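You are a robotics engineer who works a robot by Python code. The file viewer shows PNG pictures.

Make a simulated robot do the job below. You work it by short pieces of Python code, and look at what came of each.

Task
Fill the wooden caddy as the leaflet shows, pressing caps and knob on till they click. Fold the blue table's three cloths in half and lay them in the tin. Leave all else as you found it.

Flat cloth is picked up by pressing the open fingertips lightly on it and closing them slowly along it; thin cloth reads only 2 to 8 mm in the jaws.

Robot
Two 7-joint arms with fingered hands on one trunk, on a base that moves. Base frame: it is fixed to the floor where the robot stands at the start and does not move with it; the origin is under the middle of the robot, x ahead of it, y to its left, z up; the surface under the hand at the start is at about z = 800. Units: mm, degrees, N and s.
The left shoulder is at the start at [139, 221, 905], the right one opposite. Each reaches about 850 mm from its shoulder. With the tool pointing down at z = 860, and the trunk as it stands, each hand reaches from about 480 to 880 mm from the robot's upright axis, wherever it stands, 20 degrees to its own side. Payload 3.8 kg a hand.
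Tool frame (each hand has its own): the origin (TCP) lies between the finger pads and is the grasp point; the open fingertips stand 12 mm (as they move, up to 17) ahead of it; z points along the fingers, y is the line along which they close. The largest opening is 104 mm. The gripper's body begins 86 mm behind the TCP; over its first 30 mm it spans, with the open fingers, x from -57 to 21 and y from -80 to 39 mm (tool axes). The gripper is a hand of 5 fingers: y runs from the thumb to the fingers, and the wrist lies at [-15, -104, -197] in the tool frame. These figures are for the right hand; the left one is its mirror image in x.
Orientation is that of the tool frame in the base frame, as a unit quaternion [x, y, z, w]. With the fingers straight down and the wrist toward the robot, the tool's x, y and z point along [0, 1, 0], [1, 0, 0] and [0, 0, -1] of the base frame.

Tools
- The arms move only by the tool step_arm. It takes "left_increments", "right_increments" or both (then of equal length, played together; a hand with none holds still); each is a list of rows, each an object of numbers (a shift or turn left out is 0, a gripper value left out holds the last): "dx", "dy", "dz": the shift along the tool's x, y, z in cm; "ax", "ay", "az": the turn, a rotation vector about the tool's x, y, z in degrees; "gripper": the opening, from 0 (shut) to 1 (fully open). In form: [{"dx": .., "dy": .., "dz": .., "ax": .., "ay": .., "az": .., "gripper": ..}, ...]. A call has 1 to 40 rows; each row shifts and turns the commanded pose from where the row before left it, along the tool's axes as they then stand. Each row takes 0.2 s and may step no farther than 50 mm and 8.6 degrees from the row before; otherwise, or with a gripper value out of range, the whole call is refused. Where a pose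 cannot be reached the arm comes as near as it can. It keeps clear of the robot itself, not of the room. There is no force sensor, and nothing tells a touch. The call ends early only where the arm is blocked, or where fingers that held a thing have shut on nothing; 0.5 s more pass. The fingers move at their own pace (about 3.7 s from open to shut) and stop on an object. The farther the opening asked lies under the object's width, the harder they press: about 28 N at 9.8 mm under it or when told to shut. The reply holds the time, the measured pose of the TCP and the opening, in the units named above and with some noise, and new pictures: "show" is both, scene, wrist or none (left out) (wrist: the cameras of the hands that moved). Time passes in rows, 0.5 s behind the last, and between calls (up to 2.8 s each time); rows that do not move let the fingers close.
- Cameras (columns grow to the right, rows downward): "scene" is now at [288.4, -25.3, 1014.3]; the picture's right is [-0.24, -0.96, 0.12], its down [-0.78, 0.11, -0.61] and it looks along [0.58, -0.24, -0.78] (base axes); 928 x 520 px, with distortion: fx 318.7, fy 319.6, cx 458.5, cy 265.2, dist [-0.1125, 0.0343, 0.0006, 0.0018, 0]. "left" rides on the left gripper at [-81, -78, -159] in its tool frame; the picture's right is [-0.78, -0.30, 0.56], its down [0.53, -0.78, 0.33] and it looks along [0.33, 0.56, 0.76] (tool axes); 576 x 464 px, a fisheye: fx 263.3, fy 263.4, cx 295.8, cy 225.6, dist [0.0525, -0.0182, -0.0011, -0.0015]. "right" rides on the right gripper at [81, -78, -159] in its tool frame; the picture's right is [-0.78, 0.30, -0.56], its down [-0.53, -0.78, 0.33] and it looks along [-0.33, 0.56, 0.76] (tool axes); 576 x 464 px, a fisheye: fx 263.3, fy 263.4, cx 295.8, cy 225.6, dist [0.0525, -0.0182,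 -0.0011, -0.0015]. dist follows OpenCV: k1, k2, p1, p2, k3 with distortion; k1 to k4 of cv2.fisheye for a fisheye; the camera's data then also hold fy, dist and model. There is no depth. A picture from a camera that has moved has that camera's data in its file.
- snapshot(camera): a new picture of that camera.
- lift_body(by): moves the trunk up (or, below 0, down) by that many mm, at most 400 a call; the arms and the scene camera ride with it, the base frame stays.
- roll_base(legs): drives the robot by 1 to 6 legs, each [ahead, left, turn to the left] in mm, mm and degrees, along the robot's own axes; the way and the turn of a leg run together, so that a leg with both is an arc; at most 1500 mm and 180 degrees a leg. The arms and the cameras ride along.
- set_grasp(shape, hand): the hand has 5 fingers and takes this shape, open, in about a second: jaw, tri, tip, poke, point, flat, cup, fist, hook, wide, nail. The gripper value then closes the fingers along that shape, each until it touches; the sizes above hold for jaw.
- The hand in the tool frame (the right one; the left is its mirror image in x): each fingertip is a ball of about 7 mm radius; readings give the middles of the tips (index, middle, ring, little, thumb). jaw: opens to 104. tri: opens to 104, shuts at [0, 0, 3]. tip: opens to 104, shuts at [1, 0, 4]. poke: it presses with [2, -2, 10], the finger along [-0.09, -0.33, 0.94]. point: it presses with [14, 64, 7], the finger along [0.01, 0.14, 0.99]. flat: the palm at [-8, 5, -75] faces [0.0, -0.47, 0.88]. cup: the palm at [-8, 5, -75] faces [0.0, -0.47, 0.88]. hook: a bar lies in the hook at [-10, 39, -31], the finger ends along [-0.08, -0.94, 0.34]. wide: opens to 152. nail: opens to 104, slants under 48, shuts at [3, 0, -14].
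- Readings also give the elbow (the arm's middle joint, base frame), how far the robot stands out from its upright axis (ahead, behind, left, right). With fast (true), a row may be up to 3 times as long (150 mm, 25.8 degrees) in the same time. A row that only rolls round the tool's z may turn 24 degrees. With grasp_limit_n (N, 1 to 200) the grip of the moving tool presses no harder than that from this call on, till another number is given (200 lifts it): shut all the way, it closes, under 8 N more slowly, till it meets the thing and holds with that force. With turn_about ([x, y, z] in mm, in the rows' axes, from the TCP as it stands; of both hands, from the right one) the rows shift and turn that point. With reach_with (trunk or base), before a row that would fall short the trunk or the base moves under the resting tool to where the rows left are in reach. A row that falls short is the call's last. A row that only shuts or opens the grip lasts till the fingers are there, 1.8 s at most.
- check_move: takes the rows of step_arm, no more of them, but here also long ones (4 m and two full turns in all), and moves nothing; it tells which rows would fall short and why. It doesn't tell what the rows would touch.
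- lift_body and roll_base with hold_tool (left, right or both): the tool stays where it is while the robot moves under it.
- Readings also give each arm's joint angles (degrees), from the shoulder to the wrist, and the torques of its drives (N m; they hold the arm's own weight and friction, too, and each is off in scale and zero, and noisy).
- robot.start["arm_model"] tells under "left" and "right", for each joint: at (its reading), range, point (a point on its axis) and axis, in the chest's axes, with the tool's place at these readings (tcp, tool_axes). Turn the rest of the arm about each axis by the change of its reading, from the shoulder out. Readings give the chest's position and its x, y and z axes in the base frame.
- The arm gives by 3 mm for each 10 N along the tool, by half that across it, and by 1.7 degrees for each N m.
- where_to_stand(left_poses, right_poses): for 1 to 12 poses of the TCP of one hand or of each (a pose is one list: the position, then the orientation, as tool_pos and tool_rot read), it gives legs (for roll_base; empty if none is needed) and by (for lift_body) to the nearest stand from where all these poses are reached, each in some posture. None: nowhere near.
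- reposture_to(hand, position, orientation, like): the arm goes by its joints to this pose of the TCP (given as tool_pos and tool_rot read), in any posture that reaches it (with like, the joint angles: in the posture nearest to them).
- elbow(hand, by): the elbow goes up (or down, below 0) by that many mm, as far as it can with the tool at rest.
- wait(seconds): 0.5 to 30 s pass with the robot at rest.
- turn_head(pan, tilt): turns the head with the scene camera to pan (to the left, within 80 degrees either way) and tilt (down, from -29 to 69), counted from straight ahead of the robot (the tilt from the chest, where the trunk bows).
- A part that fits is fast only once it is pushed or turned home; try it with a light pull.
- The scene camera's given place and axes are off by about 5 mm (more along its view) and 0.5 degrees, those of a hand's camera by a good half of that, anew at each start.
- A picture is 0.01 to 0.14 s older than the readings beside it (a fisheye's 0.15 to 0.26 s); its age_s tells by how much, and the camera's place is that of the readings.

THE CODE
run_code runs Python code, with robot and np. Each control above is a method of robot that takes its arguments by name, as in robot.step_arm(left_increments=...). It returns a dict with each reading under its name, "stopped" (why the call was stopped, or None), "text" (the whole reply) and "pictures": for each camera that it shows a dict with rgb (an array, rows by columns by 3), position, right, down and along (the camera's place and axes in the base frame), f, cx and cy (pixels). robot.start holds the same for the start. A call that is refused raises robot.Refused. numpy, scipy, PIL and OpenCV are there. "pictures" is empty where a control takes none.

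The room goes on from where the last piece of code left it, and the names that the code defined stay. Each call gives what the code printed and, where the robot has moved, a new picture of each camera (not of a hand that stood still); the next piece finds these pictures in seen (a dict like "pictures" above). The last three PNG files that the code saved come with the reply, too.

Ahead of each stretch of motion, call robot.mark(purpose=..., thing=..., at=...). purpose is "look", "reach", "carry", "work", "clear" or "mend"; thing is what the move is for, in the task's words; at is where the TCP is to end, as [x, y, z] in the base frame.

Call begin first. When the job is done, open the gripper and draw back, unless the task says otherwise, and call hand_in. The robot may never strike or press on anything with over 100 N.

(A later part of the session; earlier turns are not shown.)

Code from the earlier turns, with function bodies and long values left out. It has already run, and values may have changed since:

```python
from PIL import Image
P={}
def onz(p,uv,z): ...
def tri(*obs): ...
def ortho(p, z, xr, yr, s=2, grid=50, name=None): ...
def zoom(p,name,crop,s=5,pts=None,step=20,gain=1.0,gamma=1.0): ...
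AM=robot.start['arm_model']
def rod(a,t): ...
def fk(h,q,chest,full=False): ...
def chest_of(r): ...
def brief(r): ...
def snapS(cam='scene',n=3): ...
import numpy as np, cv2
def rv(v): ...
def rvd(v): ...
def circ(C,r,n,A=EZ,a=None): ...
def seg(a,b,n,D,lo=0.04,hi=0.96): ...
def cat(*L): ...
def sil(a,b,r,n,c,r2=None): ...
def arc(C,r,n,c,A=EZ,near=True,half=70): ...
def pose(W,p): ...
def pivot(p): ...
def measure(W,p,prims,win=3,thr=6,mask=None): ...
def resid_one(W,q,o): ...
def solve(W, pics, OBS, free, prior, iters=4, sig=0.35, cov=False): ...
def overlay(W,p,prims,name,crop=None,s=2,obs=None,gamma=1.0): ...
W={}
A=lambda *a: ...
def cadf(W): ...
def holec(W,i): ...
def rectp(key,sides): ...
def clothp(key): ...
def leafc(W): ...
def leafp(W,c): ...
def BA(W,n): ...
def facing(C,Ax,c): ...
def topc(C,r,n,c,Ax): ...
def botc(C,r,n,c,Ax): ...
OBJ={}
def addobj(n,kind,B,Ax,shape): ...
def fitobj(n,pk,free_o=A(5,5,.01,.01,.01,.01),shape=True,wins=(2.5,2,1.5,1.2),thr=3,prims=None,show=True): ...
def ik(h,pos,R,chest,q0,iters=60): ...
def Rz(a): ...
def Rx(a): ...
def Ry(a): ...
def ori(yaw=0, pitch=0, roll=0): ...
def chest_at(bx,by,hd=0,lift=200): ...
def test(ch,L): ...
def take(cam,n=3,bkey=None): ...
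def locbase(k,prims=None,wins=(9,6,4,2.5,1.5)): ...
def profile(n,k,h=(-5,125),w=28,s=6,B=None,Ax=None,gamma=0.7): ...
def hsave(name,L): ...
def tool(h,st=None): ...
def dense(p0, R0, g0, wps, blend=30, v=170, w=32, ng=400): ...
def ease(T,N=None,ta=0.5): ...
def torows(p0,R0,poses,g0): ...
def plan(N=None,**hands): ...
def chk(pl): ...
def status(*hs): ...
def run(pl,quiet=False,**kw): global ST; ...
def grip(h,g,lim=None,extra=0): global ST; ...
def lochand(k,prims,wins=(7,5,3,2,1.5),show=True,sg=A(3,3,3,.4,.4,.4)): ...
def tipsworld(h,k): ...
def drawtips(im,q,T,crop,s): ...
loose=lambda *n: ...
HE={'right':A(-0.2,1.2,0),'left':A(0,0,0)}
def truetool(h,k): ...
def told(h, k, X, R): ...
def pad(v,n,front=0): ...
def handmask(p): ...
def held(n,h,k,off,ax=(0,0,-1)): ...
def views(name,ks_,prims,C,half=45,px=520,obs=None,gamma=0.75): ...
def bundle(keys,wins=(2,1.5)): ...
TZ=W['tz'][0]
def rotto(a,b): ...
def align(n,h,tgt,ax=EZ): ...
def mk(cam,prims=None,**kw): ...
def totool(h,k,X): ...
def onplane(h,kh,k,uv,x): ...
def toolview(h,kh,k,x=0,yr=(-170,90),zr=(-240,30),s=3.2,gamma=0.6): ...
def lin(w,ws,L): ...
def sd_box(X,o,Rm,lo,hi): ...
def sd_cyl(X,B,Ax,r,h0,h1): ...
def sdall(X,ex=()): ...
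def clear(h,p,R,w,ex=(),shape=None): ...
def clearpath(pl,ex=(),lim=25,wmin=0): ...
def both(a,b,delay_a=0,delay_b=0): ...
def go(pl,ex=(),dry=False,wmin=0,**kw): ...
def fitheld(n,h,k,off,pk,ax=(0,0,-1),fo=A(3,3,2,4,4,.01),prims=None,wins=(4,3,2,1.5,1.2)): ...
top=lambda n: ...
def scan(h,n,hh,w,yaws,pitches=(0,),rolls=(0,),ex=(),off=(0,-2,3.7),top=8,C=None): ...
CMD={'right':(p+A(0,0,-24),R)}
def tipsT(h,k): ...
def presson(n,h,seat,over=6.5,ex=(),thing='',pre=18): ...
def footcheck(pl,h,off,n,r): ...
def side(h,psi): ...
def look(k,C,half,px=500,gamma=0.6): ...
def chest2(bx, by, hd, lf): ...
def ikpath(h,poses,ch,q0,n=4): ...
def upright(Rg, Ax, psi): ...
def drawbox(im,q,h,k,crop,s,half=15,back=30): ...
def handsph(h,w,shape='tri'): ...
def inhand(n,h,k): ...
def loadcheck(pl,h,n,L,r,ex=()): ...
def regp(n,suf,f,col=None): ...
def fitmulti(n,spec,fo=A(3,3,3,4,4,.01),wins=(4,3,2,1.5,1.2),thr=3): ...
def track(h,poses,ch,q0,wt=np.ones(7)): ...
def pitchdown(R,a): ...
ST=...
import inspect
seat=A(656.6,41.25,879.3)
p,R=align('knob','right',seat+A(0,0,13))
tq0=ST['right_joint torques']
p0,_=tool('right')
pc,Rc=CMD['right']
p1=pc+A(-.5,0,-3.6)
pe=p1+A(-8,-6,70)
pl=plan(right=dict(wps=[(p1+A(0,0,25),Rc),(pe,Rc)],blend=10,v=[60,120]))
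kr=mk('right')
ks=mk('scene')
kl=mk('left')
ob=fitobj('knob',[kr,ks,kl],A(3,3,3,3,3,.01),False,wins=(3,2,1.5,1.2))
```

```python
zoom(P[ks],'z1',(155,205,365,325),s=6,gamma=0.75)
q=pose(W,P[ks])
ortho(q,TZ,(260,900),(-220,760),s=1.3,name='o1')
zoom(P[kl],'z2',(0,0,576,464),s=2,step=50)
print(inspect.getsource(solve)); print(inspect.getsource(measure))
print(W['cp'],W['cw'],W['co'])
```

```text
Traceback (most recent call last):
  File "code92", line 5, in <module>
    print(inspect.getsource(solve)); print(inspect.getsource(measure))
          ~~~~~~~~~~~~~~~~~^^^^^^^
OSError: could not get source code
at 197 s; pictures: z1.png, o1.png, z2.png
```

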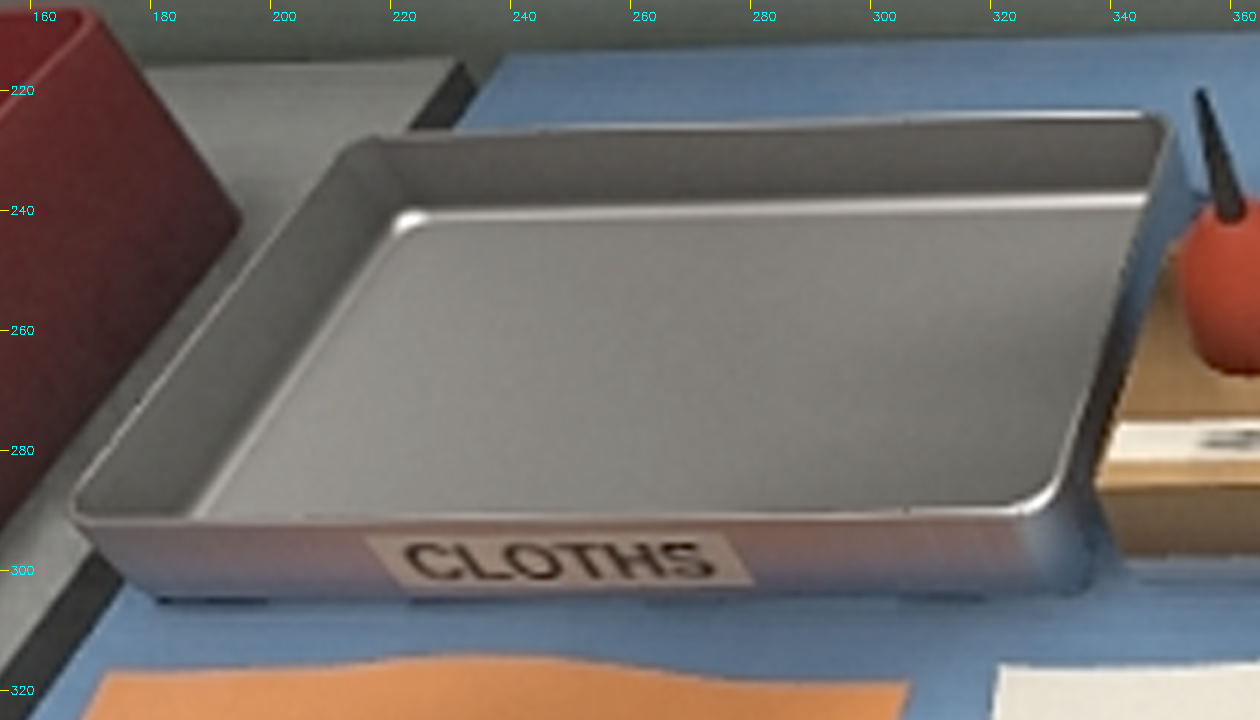

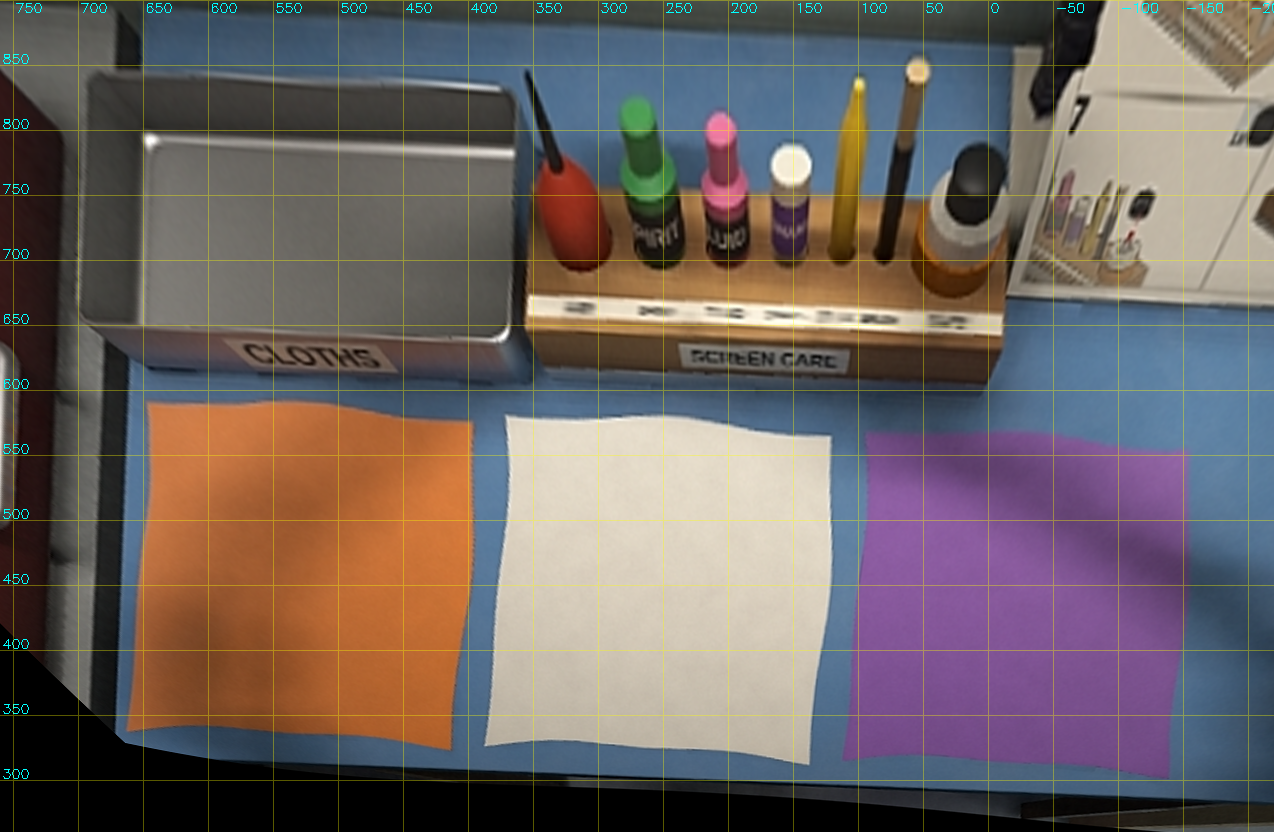

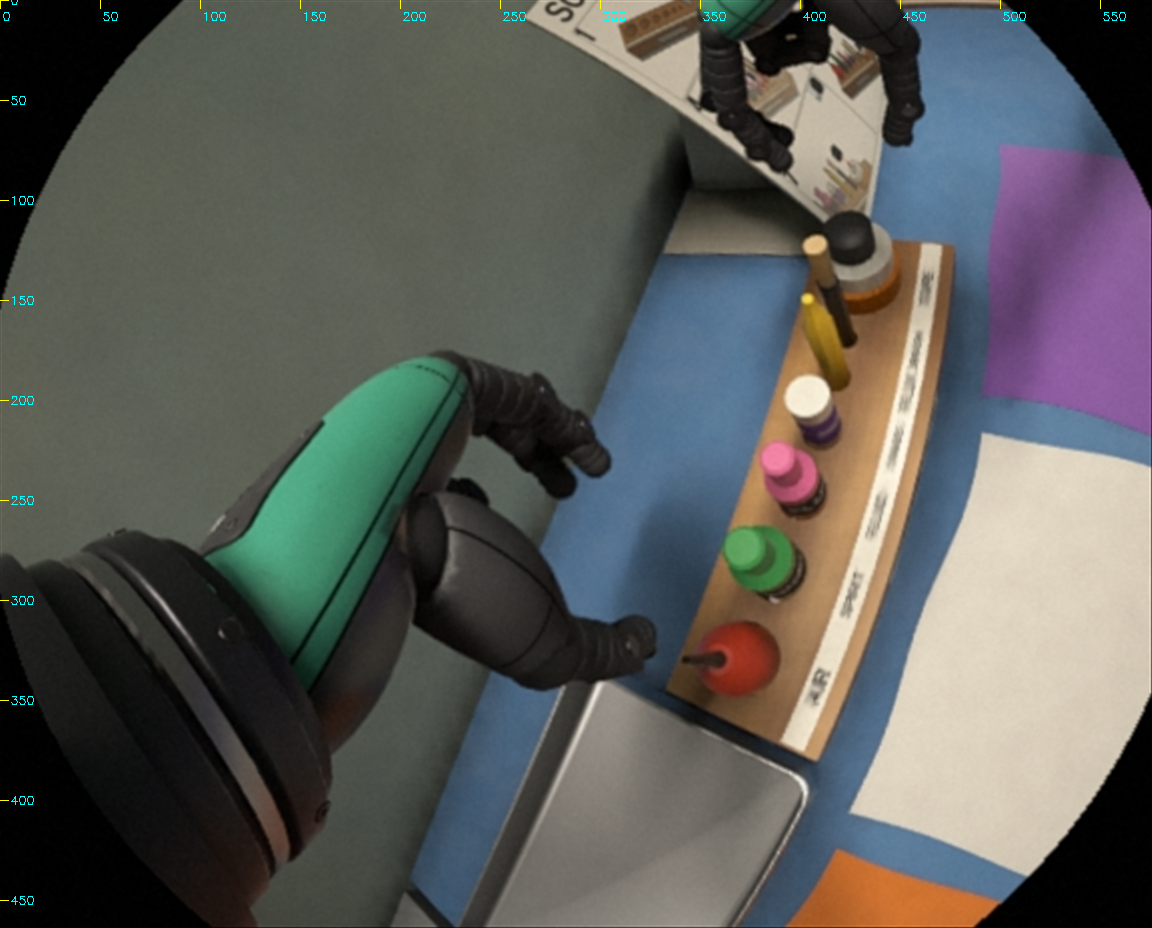

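```python
from scipy.optimize import least_squares
qs=pose(W,P[ks]); ql=pose(W,P[kl])
ob_=[(qs,'f',[(200,291.7),(260,291.3),(315,290.5)]),(qs,'b',[(230,227.8),(288.3,225.7),(338.3,224)]),(qs,'l',[(171.7,282),(205,239.2)]),(qs,'r',[(334.2,276.7),(347.5,233.3)]),
(ql,'f',[(390,425),(372.5,452.5)]),(ql,'r',[(325,350.5),(375,374.5)]),(ql,'b',[(260,390),(240,437.5)])]
def res(x):
    cx,cy,yw,a,b,z=x; R_=Rz(yw); r=[]
    for q,s,pts in ob_:
        for uv in pts:
            X=(np.array(onz(q,uv,z)).ravel()-A(cx,cy,0))@R_
            r.append({'f':X[0]+a,'b':X[0]-a,'l':X[1]-b,'r':X[1]+b}[s])
    return np.array(r)
s=least_squares(res,[700,512,-2.4,92,155,833]); print(s.x,s.fun); TINP=s.x
def rect(c,yw,a,b,z,n=20):
    L=[]
    for t in np.linspace(-1,1,n): L+=[(a*t,b),(a*t,-b),(a,b*t),(-a,b*t)]
    L=np.array(L); return np.c_[L,np.zeros(len(L))]@Rz(yw).T+A(c[0],c[1],z)
pts=np.r_[rect(s.x[:2],*s.x[2:]),rect(s.x[:2],*s.x[2:5],TZ)]
zoom(qs,'z1',(155,205,365,325),s=6,gamma=0.75,pts=pts)
zoom(ql,'z2',(200,300,440,464),s=4,pts=pts)
print(W['cp'],W['cw'],W['co'])
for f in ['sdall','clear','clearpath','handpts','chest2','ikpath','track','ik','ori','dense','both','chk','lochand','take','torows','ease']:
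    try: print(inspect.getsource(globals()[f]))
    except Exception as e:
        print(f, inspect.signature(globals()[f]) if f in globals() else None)
```

```text
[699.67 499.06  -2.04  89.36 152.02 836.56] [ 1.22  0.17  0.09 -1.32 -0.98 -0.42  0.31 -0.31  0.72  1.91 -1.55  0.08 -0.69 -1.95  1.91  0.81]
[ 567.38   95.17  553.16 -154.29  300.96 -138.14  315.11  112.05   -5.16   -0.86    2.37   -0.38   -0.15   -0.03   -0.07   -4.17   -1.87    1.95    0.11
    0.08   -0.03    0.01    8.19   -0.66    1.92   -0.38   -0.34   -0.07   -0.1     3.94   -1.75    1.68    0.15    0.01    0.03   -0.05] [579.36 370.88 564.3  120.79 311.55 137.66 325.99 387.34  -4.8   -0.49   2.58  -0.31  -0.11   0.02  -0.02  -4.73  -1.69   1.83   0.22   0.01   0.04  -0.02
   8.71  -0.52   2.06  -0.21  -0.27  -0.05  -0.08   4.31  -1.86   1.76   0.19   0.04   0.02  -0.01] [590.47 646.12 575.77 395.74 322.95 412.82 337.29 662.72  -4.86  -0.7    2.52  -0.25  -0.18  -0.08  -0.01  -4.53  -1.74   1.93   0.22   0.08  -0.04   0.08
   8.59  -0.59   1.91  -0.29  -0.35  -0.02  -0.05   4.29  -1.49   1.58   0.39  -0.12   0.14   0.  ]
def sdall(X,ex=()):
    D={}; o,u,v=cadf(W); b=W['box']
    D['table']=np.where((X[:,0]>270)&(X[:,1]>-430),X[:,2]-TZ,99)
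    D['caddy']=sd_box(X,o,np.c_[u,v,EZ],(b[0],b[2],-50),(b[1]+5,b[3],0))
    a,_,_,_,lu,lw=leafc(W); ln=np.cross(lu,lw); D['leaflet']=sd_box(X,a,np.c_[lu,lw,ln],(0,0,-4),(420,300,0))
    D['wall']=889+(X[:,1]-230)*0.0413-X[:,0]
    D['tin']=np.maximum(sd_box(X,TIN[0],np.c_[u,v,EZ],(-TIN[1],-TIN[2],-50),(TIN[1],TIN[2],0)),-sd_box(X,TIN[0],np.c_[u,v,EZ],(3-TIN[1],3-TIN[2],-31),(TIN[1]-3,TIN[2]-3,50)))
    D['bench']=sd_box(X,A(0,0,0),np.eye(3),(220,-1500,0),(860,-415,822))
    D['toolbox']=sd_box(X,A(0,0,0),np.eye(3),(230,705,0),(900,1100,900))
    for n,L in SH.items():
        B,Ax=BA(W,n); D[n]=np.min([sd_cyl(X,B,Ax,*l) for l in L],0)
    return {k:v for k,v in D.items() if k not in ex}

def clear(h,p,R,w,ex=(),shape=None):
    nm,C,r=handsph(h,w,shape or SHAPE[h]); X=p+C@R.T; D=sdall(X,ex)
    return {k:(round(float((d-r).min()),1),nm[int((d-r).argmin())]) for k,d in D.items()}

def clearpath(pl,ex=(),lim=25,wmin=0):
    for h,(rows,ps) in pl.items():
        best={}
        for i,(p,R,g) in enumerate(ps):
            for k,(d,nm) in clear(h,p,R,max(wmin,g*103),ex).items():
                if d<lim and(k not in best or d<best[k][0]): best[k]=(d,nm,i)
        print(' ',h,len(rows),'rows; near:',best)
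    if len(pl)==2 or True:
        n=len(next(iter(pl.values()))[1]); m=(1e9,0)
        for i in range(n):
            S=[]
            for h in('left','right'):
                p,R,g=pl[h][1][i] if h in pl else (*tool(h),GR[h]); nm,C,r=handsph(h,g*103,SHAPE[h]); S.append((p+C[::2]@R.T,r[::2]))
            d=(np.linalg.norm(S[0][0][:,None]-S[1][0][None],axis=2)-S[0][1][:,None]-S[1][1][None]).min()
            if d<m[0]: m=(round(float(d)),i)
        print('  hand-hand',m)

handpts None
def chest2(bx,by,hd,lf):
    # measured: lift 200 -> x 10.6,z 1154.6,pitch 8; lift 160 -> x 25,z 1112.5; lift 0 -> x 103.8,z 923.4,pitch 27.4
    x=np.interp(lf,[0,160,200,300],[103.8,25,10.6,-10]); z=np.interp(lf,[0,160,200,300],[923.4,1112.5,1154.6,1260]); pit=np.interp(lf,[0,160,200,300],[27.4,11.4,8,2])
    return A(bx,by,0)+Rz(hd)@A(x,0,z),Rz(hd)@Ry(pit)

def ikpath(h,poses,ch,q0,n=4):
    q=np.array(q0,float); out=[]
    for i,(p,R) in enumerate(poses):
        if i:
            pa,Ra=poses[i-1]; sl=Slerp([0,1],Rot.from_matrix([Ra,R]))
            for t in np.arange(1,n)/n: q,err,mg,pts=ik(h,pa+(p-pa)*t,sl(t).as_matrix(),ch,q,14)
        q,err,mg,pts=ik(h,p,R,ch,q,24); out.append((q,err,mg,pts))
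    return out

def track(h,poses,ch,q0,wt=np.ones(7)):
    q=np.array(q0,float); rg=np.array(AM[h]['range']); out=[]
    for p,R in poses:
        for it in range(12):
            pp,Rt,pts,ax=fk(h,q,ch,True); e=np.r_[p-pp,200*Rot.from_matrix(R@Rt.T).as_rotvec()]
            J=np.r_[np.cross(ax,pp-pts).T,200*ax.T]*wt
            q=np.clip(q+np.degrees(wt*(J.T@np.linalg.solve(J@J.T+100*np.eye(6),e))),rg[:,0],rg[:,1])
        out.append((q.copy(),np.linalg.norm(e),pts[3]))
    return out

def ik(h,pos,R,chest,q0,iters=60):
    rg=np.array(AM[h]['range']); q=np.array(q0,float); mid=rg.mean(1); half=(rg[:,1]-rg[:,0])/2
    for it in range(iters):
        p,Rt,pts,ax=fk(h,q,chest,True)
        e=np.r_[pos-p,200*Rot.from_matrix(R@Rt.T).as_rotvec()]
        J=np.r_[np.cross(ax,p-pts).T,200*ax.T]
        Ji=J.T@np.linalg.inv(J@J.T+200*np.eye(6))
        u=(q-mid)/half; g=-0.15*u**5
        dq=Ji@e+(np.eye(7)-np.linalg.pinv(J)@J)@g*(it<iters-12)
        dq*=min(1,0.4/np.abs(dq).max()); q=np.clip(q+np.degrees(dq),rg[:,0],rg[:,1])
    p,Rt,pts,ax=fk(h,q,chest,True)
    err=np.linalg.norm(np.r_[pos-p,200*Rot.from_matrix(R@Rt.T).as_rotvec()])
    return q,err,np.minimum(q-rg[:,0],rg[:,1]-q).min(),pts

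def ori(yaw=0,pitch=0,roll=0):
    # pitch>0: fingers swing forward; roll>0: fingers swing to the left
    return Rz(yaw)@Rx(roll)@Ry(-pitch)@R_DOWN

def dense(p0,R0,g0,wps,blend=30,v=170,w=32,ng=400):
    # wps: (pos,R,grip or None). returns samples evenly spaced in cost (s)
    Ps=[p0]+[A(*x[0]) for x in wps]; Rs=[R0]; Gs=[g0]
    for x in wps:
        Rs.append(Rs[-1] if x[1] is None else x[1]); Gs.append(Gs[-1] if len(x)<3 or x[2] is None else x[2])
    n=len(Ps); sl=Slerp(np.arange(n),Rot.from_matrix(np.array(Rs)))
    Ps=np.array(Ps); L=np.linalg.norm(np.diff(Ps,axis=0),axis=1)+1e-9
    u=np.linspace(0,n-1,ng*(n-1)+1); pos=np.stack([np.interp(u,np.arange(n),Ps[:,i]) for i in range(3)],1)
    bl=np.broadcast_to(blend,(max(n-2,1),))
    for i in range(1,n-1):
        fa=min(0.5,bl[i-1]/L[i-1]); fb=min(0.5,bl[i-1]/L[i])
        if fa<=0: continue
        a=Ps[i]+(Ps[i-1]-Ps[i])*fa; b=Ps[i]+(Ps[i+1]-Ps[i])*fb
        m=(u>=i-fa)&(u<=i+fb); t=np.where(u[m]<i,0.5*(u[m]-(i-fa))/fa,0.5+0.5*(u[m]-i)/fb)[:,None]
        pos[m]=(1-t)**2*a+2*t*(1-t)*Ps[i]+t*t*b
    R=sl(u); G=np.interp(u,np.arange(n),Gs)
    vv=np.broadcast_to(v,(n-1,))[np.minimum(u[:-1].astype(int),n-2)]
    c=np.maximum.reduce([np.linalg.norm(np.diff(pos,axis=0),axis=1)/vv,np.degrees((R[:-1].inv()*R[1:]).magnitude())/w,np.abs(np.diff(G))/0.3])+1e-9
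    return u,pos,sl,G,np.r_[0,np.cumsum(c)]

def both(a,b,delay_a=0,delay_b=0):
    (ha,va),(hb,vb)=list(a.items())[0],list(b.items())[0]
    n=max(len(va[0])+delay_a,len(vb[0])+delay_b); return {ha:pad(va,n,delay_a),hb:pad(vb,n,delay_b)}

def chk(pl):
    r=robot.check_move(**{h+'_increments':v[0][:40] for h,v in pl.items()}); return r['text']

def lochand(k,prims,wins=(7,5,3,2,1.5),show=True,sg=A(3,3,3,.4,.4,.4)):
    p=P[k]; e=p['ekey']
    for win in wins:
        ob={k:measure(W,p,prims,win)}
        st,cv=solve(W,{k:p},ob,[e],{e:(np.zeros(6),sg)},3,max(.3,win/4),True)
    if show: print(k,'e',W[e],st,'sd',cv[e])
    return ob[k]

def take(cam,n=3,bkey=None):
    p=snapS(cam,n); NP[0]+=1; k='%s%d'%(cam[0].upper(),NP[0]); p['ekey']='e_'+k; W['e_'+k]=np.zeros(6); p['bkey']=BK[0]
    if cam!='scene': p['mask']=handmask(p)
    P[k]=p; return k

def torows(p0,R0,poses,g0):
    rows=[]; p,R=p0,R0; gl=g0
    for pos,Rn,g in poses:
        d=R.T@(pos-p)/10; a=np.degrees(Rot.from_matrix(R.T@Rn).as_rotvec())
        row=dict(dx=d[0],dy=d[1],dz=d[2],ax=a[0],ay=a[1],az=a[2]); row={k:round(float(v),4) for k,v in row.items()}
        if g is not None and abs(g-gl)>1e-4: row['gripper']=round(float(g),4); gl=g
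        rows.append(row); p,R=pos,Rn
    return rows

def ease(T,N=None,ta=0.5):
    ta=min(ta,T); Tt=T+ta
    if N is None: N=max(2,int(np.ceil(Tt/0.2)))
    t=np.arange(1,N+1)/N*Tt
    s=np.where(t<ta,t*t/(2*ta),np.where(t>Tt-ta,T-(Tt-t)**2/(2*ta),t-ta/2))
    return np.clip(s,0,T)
at 197 s; pictures: z1.png, z2.png
```

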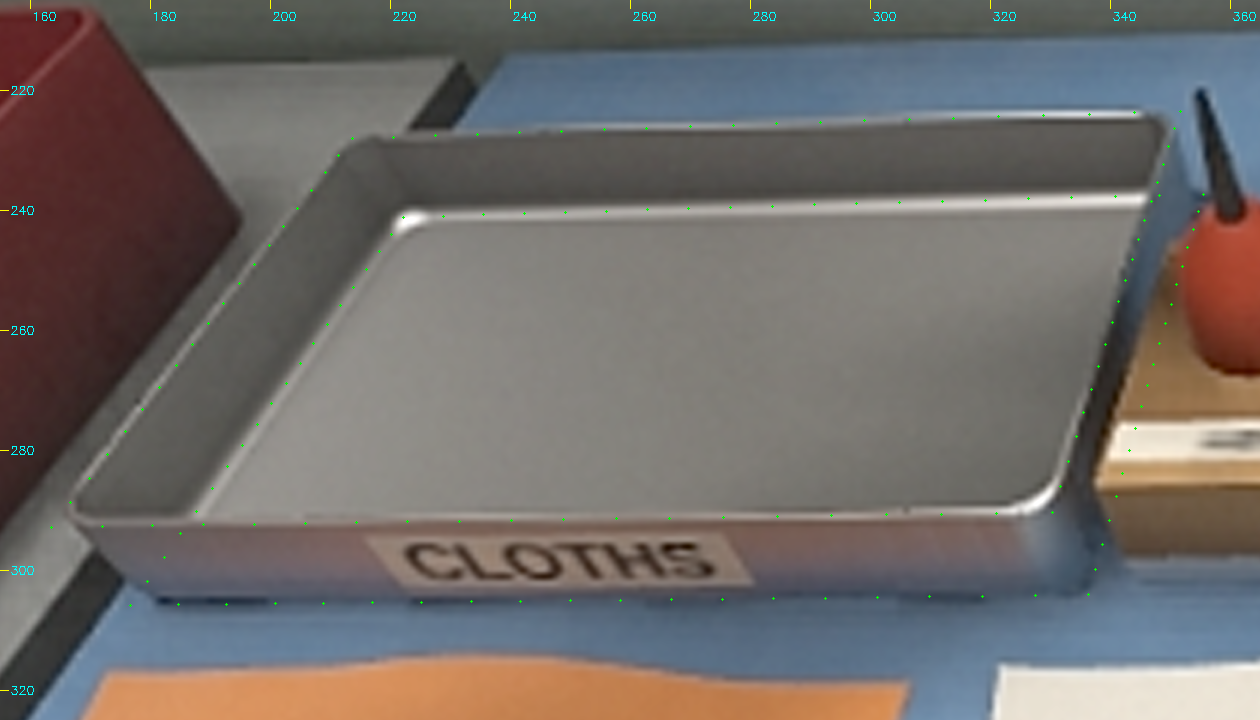

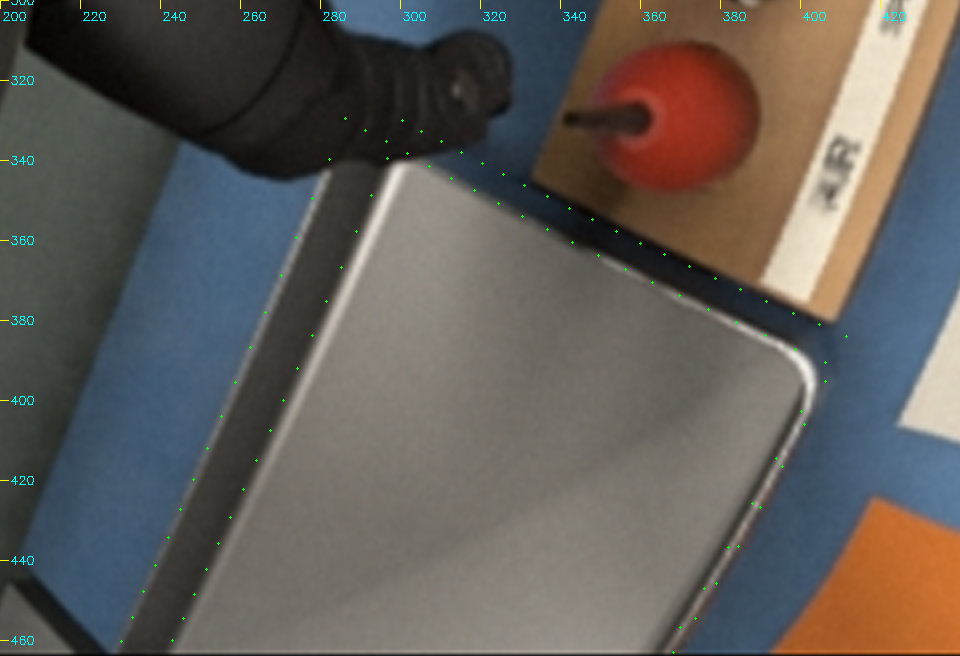

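```python
print(AM['right']['range'],AM['left']['range'])
print({k:v for k,v in ST.items() if k not in('text','pictures')})
for w in (3,30,45):
    nm,C,r=handsph('right',w,'tri'); nm=np.array(nm)
    print('w',w)
    for z in (0,-10,-20,-30,-40,-60):
        m=np.abs(C[:,2]-z)<r; rr=np.sqrt(np.maximum(r**2-(C[:,2]-z)**2,0))
        print('  z',z,'y',(C[m,1]-rr[m]).min().round(),(C[m,1]+rr[m]).max().round(),'x',(C[m,0]-rr[m]).min().round(),(C[m,0]+rr[m]).max().round())
```

```text
[[-66.0, 170.0], [-23.0, 147.0], [-147.0, 147.0], [2.0, 144.0], [-164.0, 164.0], [-115.0, 115.0], [-172.0, 172.0]] [[-66.0, 170.0], [-23.0, 147.0], [-147.0, 147.0], [2.0, 144.0], [-164.0, 164.0], [-115.0, 115.0], [-172.0, 172.0]]
{'stopped': None, 'clock': 197.0, 'left_tool_pos': [691.3, 265.2, 989.4], 'left_tool_rot': [0.925, 0.381, -0.003, 0.0], 'left_width': 56.7, 'left_shape': 'tri', 'left_fingertips': [[-8.7, 34.9, 3.9], [8.7, 34.9, 3.5], [25.4, -6.9, -55.7], [36.1, -8.1, -61.8], [0.3, -35.1, 3.0]], 'left_joint angles': [99.1, 47.1, -74.6, 93.5, 86.8, -67.4, 5.0], 'left_joint torques': [12.72, 0.33, 7.23, 0.27, -0.03, 0.91, 0.02], 'left_elbow': [400.8, 574.0, 1106.9], 'right_tool_pos': [644.9, 35.0, 964.9], 'right_tool_rot': [0.675, 0.738, -0.019, 0.009], 'right_width': 47.2, 'right_shape': 'tri', 'right_fingertips': [[8.9, 30.0, 4.2], [-9.8, 31.5, 3.6], [-25.2, -7.2, -55.3], [-36.6, -7.6, -61.6], [0.6, -31.6, 3.4]], 'right_joint angles': [90.8, 42.7, -68.7, 108.0, 57.2, -85.3, 50.8], 'right_joint torques': [12.77, 0.32, 5.77, 0.34, -0.38, 0.31, 0.09], 'right_elbow': [360.0, -238.9, 1075.9], "right joints allow a turn about the tool's z of": [140.0, -140.0], 'trunk travel left (down, up)': [-187.0, 269.0], 'robot x, y, heading': [91.1, 175.3, -3.9], 'stands out': [650.0, 370.0, 490.0, 470.0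], 'chest position': [116.4, 176.3, 1113.0], 'chest axes': [[0.98, -0.0641, -0.1886], [0.0652, 0.9979, 0.0], [0.1882, -0.0123, 0.9821]], 'head pan, tilt': [0.0, 34.9]}
w 3
  z 0 y -22.0 18.0 x -15.0 15.0
  z -10 y -30.0 25.0 x -16.0 16.0
  z -20 y -36.0 30.0 x -16.0 17.0
  z -30 y -41.0 35.0 x -29.0 18.0
  z -40 y -46.0 37.0 x -46.0 18.0
  z -60 y -49.0 37.0 x -51.0 19.0
w 30
  z 0 y -34.0 32.0 x -15.0 15.0
  z -10 y -41.0 37.0 x -15.0 16.0
  z -20 y -45.0 41.0 x -16.0 17.0
  z -30 y -48.0 45.0 x -29.0 18.0
  z -40 y -50.0 47.0 x -46.0 18.0
  z -60 y -51.0 42.0 x -51.0 19.0
w 45
  z 0 y -41.0 39.0 x -15.0 15.0
  z -10 y -46.0 45.0 x -16.0 16.0
  z -20 y -50.0 48.0 x -16.0 17.0
  z -30 y -51.0 51.0 x -29.0 17.0
  z -40 y -52.0 53.0 x -46.0 18.0
  z -60 y -52.0 45.0 x -51.0 19.0
at 197 s; pictures: none, as the robot has not moved
```

```python
TIN=(A(699.7,499,836.6),152,89.4)
CL={}
for n,k in (('purple','cp'),('white','cw'),('orange','co')):
    c=W[k][:8].reshape(4,2); CL[n]=c
def midline(n,inset=24):
    c=CL[n]; L=(c[0]+c[3])/2; R_=(c[1]+c[2])/2; u=(L-R_)/np.linalg.norm(L-R_)
    return np.r_[L-u*inset,TZ+11],np.r_[R_+u*inset,TZ+11],np.degrees(np.arctan2(-u[0],u[1]))
for n in CL: print(n,midline(n))
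print(chest2(91.1,175.3,-3.9,160))
q0={h:ST[h+'_joint angles'] for h in('left','right')}
def tinpose(x,z,half=101):
    c=TIN[0]+Rz(-2.2)@A(x-699.7,0,0); u=Rz(-2.2)@A(0,1,0); c[2]=z
    return c+u*half,c-u*half
def evalstand(st,tg,phi=14,lf=160,yaw0=-3):
    ch=chest2(*st,lf); out=[]
    for (L,R_) in tg:
        o=[]
        for h,p,s in(('left',L,-1),('right',R_,1)):
            q,err,mg,pts=ikpath(h,[(chest2(*st,lf)[0]+Rz(st[2])@A(520,-s*130,-140),ori(st[2]+s*phi)),(p,ori(yaw0+s*phi))],ch,q0[h])[-1]
            o.append('%s e%.0f m%.0f q4 %.0f q6 %.0f elb %s'%(h[0],err,mg,q[3],q[5],pts[3].round()))
        out.append(' | '.join(o))
    return out
for st,tg in (((10,40,-2.4),['purple']),((10,100,-2.4),['purple']),((-20,380,-2.4),['white','orange','tin']),((10,380,-2.4),['white','orange','tin']),((-20,400,-2.4),['white','orange','tin'])):
    T=[]
    for n in tg:
        if n=='tin': T+=[tinpose(735,815),tinpose(600,930)]
        else:
            L,R_,_=midline(n); T+=[(L,R_),(L+A(0,0,150),R_+A(0,0,150))]
    print(st)
    for o in evalstand(st,T): print('  ',o)
```

```text
purple (array([439.88,  79.65, 810.26]), array([ 428.42, -122.26,  810.26]), np.float64(-3.2489471193438297))
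white (array([451.26, 355.15, 810.26]), array([439.34, 153.18, 810.26]), np.float64(-3.3799438673431514))
orange (array([462.49, 630.46, 810.26]), array([450.75, 428.24, 810.26]), np.float64(-3.3211936771834067))
(array([ 116.04,  173.6 , 1112.5 ]), array([[ 0.98,  0.07,  0.2 ],
       [-0.07,  1.  , -0.01],
       [-0.2 ,  0.  ,  0.98]]))
(10, 40, -2.4)
   l e0 m12 q4 132 q6 -75 elb [ 294.  449. 1033.] | r e0 m7 q4 137 q6 -67 elb [ 175. -447. 1037.]
   l e0 m10 q4 134 q6 -84 elb [ 305.  449. 1119.] | r e0 m4 q4 140 q6 -81 elb [ 191. -448. 1092.]
(10, 100, -2.4)
   l e0 m19 q4 125 q6 -80 elb [ 333.  453. 1030.] | r e0 m7 q4 137 q6 -57 elb [ 124. -408. 1066.]
   l e0 m17 q4 127 q6 -86 elb [ 343.  453. 1131.] | r e0 m4 q4 140 q6 -74 elb [ 127. -410. 1099.]
(-20, 380, -2.4)
   l e0 m27 q4 117 q6 -76 elb [ 307.  725. 1032.] | r e0 m15 q4 129 q6 -57 elb [ 118. -120. 1055.]
   l e0 m25 q4 119 q6 -83 elb [ 317.  725. 1124.] | r e0 m13 q4 131 q6 -74 elb [ 125. -123. 1093.]
   l e0 m18 q4 126 q6 -47 elb [ 123.  883. 1084.] | r e0 m33 q4 109 q6 -82 elb [ 297.   69. 1008.]
   l e0 m16 q4 128 q6 -66 elb [ 117.  885. 1108.] | r e0 m26 q4 111 q6 -89 elb [ 315.   69. 1113.]
   l e0 m41 q4 43 q6 -48 elb [ 321.  702. 1045.] | r e19 m13 q4 21 q6 -48 elb [ 315.  225. 1051.]
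   l e0 m48 q4 96 q6 -63 elb [ 235.  828. 1089.] | r e0 m39 q4 82 q6 -76 elb [ 320.   93. 1079.]
(10, 380, -2.4)
   l e0 m21 q4 123 q6 -79 elb [ 336.  728. 1030.] | r e0 m9 q4 135 q6 -57 elb [ 128. -127. 1064.]
   l e0 m19 q4 125 q6 -85 elb [ 345.  728. 1130.] | r e0 m7 q4 137 q6 -73 elb [ 131. -129. 1098.]
   l e0 m12 q4 132 q6 -46 elb [ 130.  888. 1092.] | r e0 m29 q4 115 q6 -85 elb [ 326.   65. 1006.]
   l e0 m10 q4 134 q6 -65 elb [ 121.  889. 1111.] | r e0 m24 q4 117 q6 -91 elb [ 344.   67. 1120.]
   l e0 m57 q4 59 q6 -49 elb [ 331.  743. 1044.] | r e0 m18 q4 34 q6 -53 elb [ 349.  196. 1042.]
   l e0 m40 q4 104 q6 -63 elb [ 245.  843. 1091.] | r e0 m37 q4 90 q6 -78 elb [ 346.   78. 1079.]
(-20, 400, -2.4)
   l e0 m29 q4 115 q6 -76 elb [ 316.  726. 1032.] | r e0 m16 q4 128 q6 -54 elb [ 105. -105. 1063.]
   l e0 m27 q4 117 q6 -84 elb [ 325.  727. 1127.] | r e0 m14 q4 130 q6 -71 elb [ 108. -108. 1096.]
   l e0 m18 q4 126 q6 -49 elb [ 136.  899. 1079.] | r e0 m32 q4 112 q6 -81 elb [ 290.   70. 1007.]
   l e0 m15 q4 129 q6 -67 elb [ 132.  901. 1106.] | r e0 m27 q4 114 q6 -88 elb [ 308.   71. 1110.]
   l e0 m41 q4 43 q6 -48 elb [ 324.  715. 1045.] | r e7 m11 q4 15 q6 -47 elb [ 314.  253. 1057.]
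   l e0 m47 q4 97 q6 -63 elb [ 244.  841. 1089.] | r e0 m39 q4 84 q6 -76 elb [ 316.   97. 1077.]
at 197 s; pictures: none, as the robot has not moved
```

```python
for k,p in list(P.items())[:14]:
    print(k,p['position'].round() if hasattr(p['position'],'round') else p['position'],np.round(p['along'],2),p['rgb'].shape)
L=[k for k,p in P.items() if p['rgb'].shape[1]>900 and p['along'][1]>0.25]
print(L)
for i,k in enumerate(L[:3]): Image.fromarray(np.clip(255*(P[k]['rgb']/255.)**0.7,0,255).astype(np.uint8)).resize((1392,780)).save('l%d.png'%i)
```

```text
s_scene [ 288.  -25. 1014.] [ 0.58 -0.24 -0.78] (520, 928, 3)
s_right [ 370. -135. 1220.] [ 0.55 -0.33 -0.77] (464, 576, 3)
s_left [ 399.    8. 1116.] [ 0.56  0.34 -0.76] (464, 576, 3)
h1 [ 308.  -24. 1061.] [ 0.89 -0.26 -0.37] (520, 928, 3)
r0 [ 369. -135. 1220.] [ 0.55 -0.33 -0.77] (464, 576, 3)
l0 [ 399.    8. 1116.] [ 0.55  0.34 -0.76] (464, 576, 3)
h2 [ 285.   56. 1035.] [ 0.58  0.55 -0.59] (520, 928, 3)
h3 [ 145.   55. 1320.] [ 0.75  0.55 -0.37] (520, 928, 3)
r1 [ 370. -136. 1418.] [ 0.55 -0.33 -0.77] (464, 576, 3)
l1 [ 400.    8. 1314.] [ 0.55  0.33 -0.76] (464, 576, 3)
h4 [ 145.   -0. 1276.] [ 0.64 -0.   -0.77] (520, 928, 3)
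S1 [ 236.  168. 1276.] [ 0.64 -0.04 -0.77] (520, 928, 3)
R2 [ 383. -182. 1085.] [ 0.58 -0.29 -0.76] (464, 576, 3)
S3 [ 236.  169. 1275.] [ 0.64 -0.04 -0.77] (520, 928, 3)
['h2', 'h3']
at 197 s; pictures: l0.png, l1.png
```

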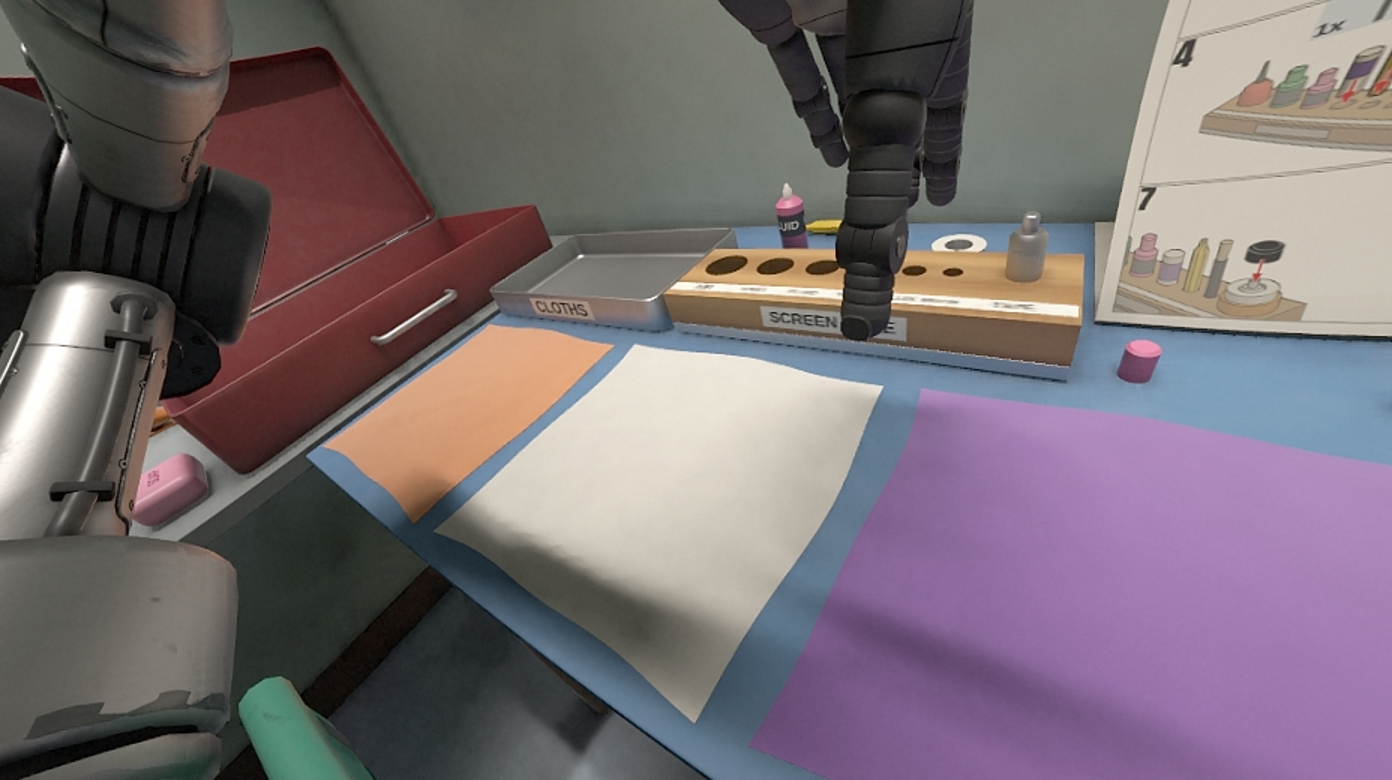

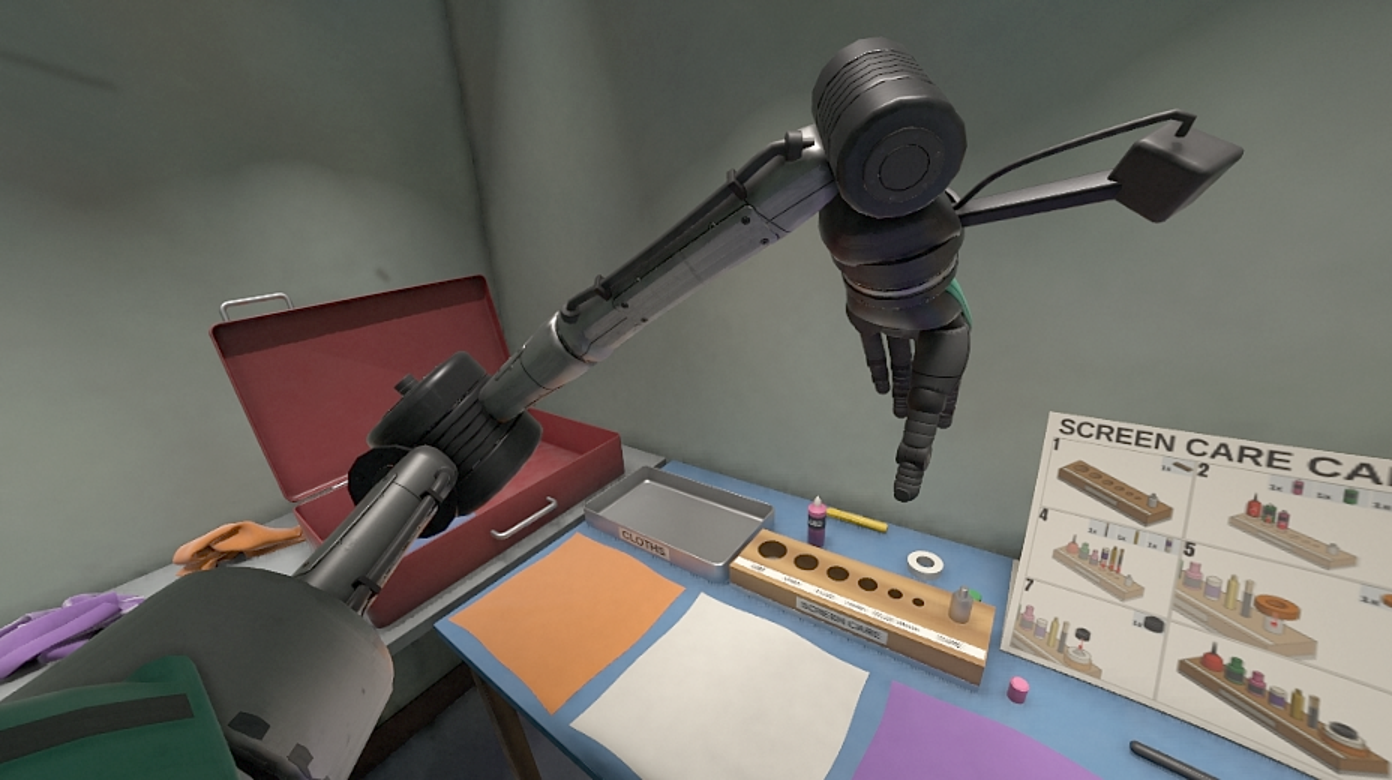

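```python
q=pose(W,P['h3'])
print('wall/shelf',onz(q,(120/1.5,585/1.5),815),onz(q,(300/1.5,512/1.5),815),'hinge',onz(q,(295/1.5,503/1.5),900))
def leg(tx,ty,th):
    x,y,hd=ST['robot x, y, heading']; d=Rz(-(hd+th)/2)@A(tx-x,ty-y,0)
    return [round(float(d[0]),1),round(float(d[1]),1),round(float(th-hd),1)]
L,R_,yw=midline('purple')
robot.mark(purpose="reach", thing="purple cloth", at=((L+R_)/2).round().tolist())
lg=leg(-10,65,-2.6); print(lg)
ST=robot.roll_base(legs=[lg]); status(); print(ST['robot x, y, heading'])
ks=mk('scene')
```

```text
wall/shelf [  43.1  1240.28  815.  ] [ 306.94 1209.91  815.  ] hinge [ 284.24 1060.9   900.  ]
[-94.7, -115.9, 1.3]
  left [587.4 167.3 989.1] w 56.7 q [99.1, 47.1, -74.6, 93.5, 86.8, -67.4, 5.0] elb [291.0, 469.9, 1107.0]
  right [545.8 -63.8 964.7] w 47.2 q [90.8, 42.7, -68.7, 108.0, 57.2, -85.3, 50.8] elb [266.1, -344.0, 1076.0]
  t 199.1 stopped None chest [14.1, 66.8, 1113.1]
[-8.9, 67.4, -2.6]
S118 e [-0.37 -0.42  0.14  0.01 -0.   -0.  ] {'S118': (595, 0.09)} sd [0.25 0.26 0.3  0.02 0.03 0.02]
at 199 s; pictures: scene, right, left
```

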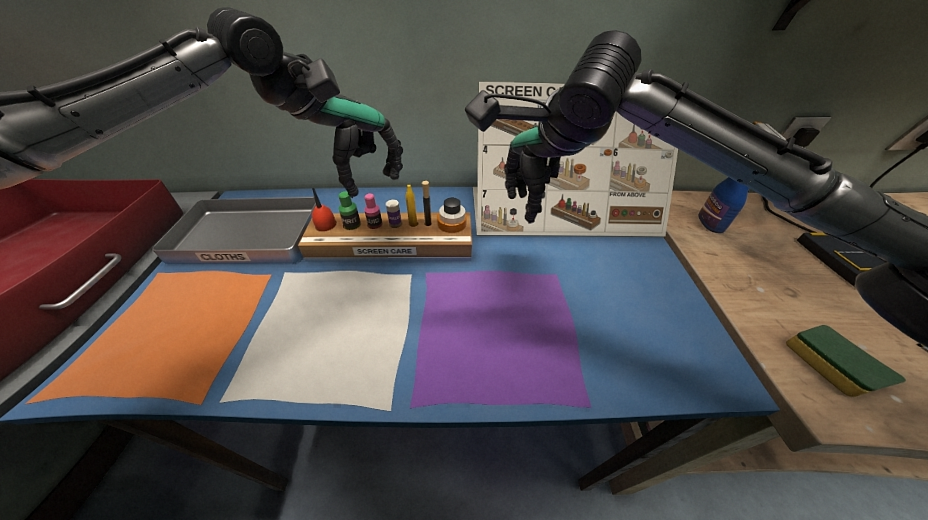

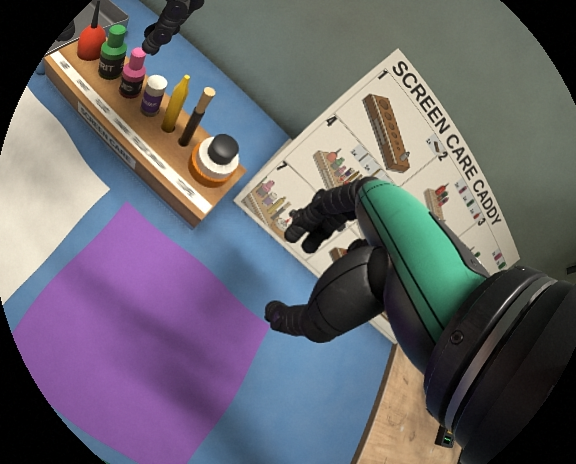

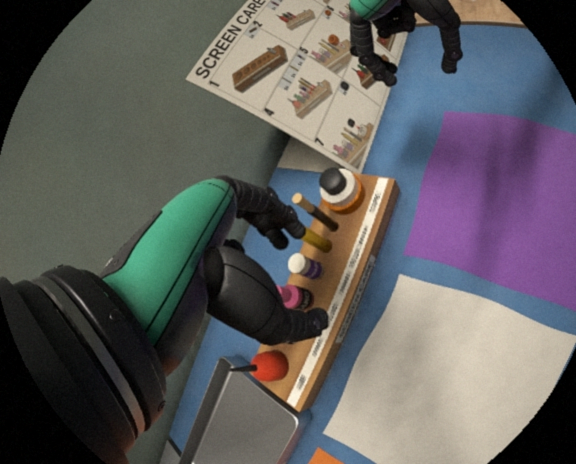

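```python
def clothmask(k,n,xr,yr,z=None,s=2):
    q=pose(W,P[k]); im=ortho(q,TZ+1 if z is None else z,xr,yr,s=s,grid=0).astype(float)+1; r,g,b=im[...,0],im[...,1],im[...,2]
    if n=='purple': return (r/g>1.1)&(b/g>1.1)
    if n=='orange': return (r/b>1.5)&(r/g>1.25)
    return (r/b>0.9)&(r/g<1.15)&(g>90)
def pinchpts(k,n,inset=24):
    c=CL[n]; xr=(c[:,0].min()-14,c[:,0].max()+16); yr=(c[:,1].min()-12,c[:,1].max()+12); s=2
    m=clothmask(k,n,xr,yr); nl,lab,st,_=cv2.connectedComponentsWithStats(m.astype(np.uint8)); m=lab==1+st[1:,4].argmax()
    i,j=np.nonzero(m); X=np.c_[xr[1]-i/s,yr[1]-j/s,np.zeros(len(i))]; c0=np.r_[c.mean(0),0]; R_=Rz(-3.3); Y=(X-c0)@R_
    mid=np.abs(Y[:,0])<15; yl,yr_=np.percentile(Y[mid,1],[99.8,0.2]); out=[]
    for y in(yl-inset,yr_+inset):
        mm=np.abs(Y[:,1]-y)<12; a,b=np.percentile(Y[mm,0],[0.3,99.7]); out.append(c0+R_@A((a+b)/2,y,0)); print('  edges',round(a,1),round(b,1),'y',round(y,1))
    return out
PP={n:pinchpts(ks,n) for n in CL}; print(PP)
PHI=15
RL=ori(-3.3-PHI); RR=ori(-3.3+PHI)
ERR={'left':A(0,-2,1),'right':A(1.5,1,0)}
def tld(h,X,R): return X-ERR[h]-R@A(*HE[h])
G0=0.42
L,R_=PP['purple']
pL=tld('left',L+A(0,0,TZ+45),RL); pR=tld('right',R_+A(0,0,TZ+45),RR)
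pl=plan(left=dict(wps=[(pL+A(30,15,70),RL,G0),(pL,RL,G0)],blend=50,v=[170,120]),right=dict(wps=[(pR+A(25,-5,60),RR,G0),(pR,RR,G0)],blend=50,v=[170,120]))
robot.mark(purpose="reach", thing="purple cloth", at=pR.round().tolist())
if go(pl):
    kr=mk('right'); kl=mk('left'); ks=take('scene')
    for h,k in(('left',kl),('right',kr)): print(h,truetool(h,k)[0],truetool(h,k)[0]-tool(h)[0],ST[h+'_fingertips'])
```

```text
edges -121.4 126.1 y 98.0
  edges -123.8 124.1 y -106.2
  edges -121.4 126.7 y 97.7
  edges -124.3 125.2 y -107.3
  edges -120.8 125.0 y 96.5
  edges -124.2 124.1 y -107.5
{'purple': [array([442.14,  76.43,   0.  ]), array([ 428.21, -127.38,    0.  ])], 'white': [array([453.56, 351.6 ,   0.  ]), array([439.59, 146.99,   0.  ])], 'orange': [array([464.23, 625.54,   0.  ]), array([450.36, 421.99,   0.  ])]}
  left 11 rows; near: {}
  right 11 rows; near: {}
  hand-hand (55, 10)
  left miss [-0.46 -0.22  0.  ] [0.09 0.07 0.07]
  right miss [-0.55 -0.21  0.21] [-0.02  0.16 -0.09]
  left [441.8  79.8 845.9] w 44.1 q [88.5, 43.0, -89.6, 126.9, 42.8, -76.4, 73.0] elb [298.9, 452.0, 1055.1]
  right [ 423.2 -128.   845.4] w 43.8 q [70.2, 72.8, -71.1, 136.2, 47.1, -65.5, 54.6] elb [133.0, -430.9, 1056.2]
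  t 201.8 stopped None chest [13.7, 66.3, 1112.9]
R119 e [ 2.12 -0.18 -0.   -0.18 -0.08  0.06] {'R119': (250, 0.07)} sd [0.11 0.15 0.25 0.06 0.05 0.04]
L120 e [-0.91  0.23  0.76 -0.3   0.23 -0.06] {'L120': (195, 0.14)} sd [0.14 0.12 0.14 0.04 0.06 0.04]
left [440.75  78.43 844.02] [-1.05 -1.37 -1.88] [[-9.1, 29.1, 3.7], [9.2, 28.5, 4.3], [24.7, -7.7, -54.7], [35.4, -7.9, -62.0], [0.1, -29.9, 3.3]]
right [ 428.27 -128.77  844.47] [ 5.07 -0.77 -0.93] [[9.0, 29.1, 3.9], [-8.9, 29.2, 4.4], [-25.2, -7.2, -55.3], [-36.6, -7.6, -61.6], [0.0, -29.8, 3.2]]
at 202 s; pictures: scene, right, left
```

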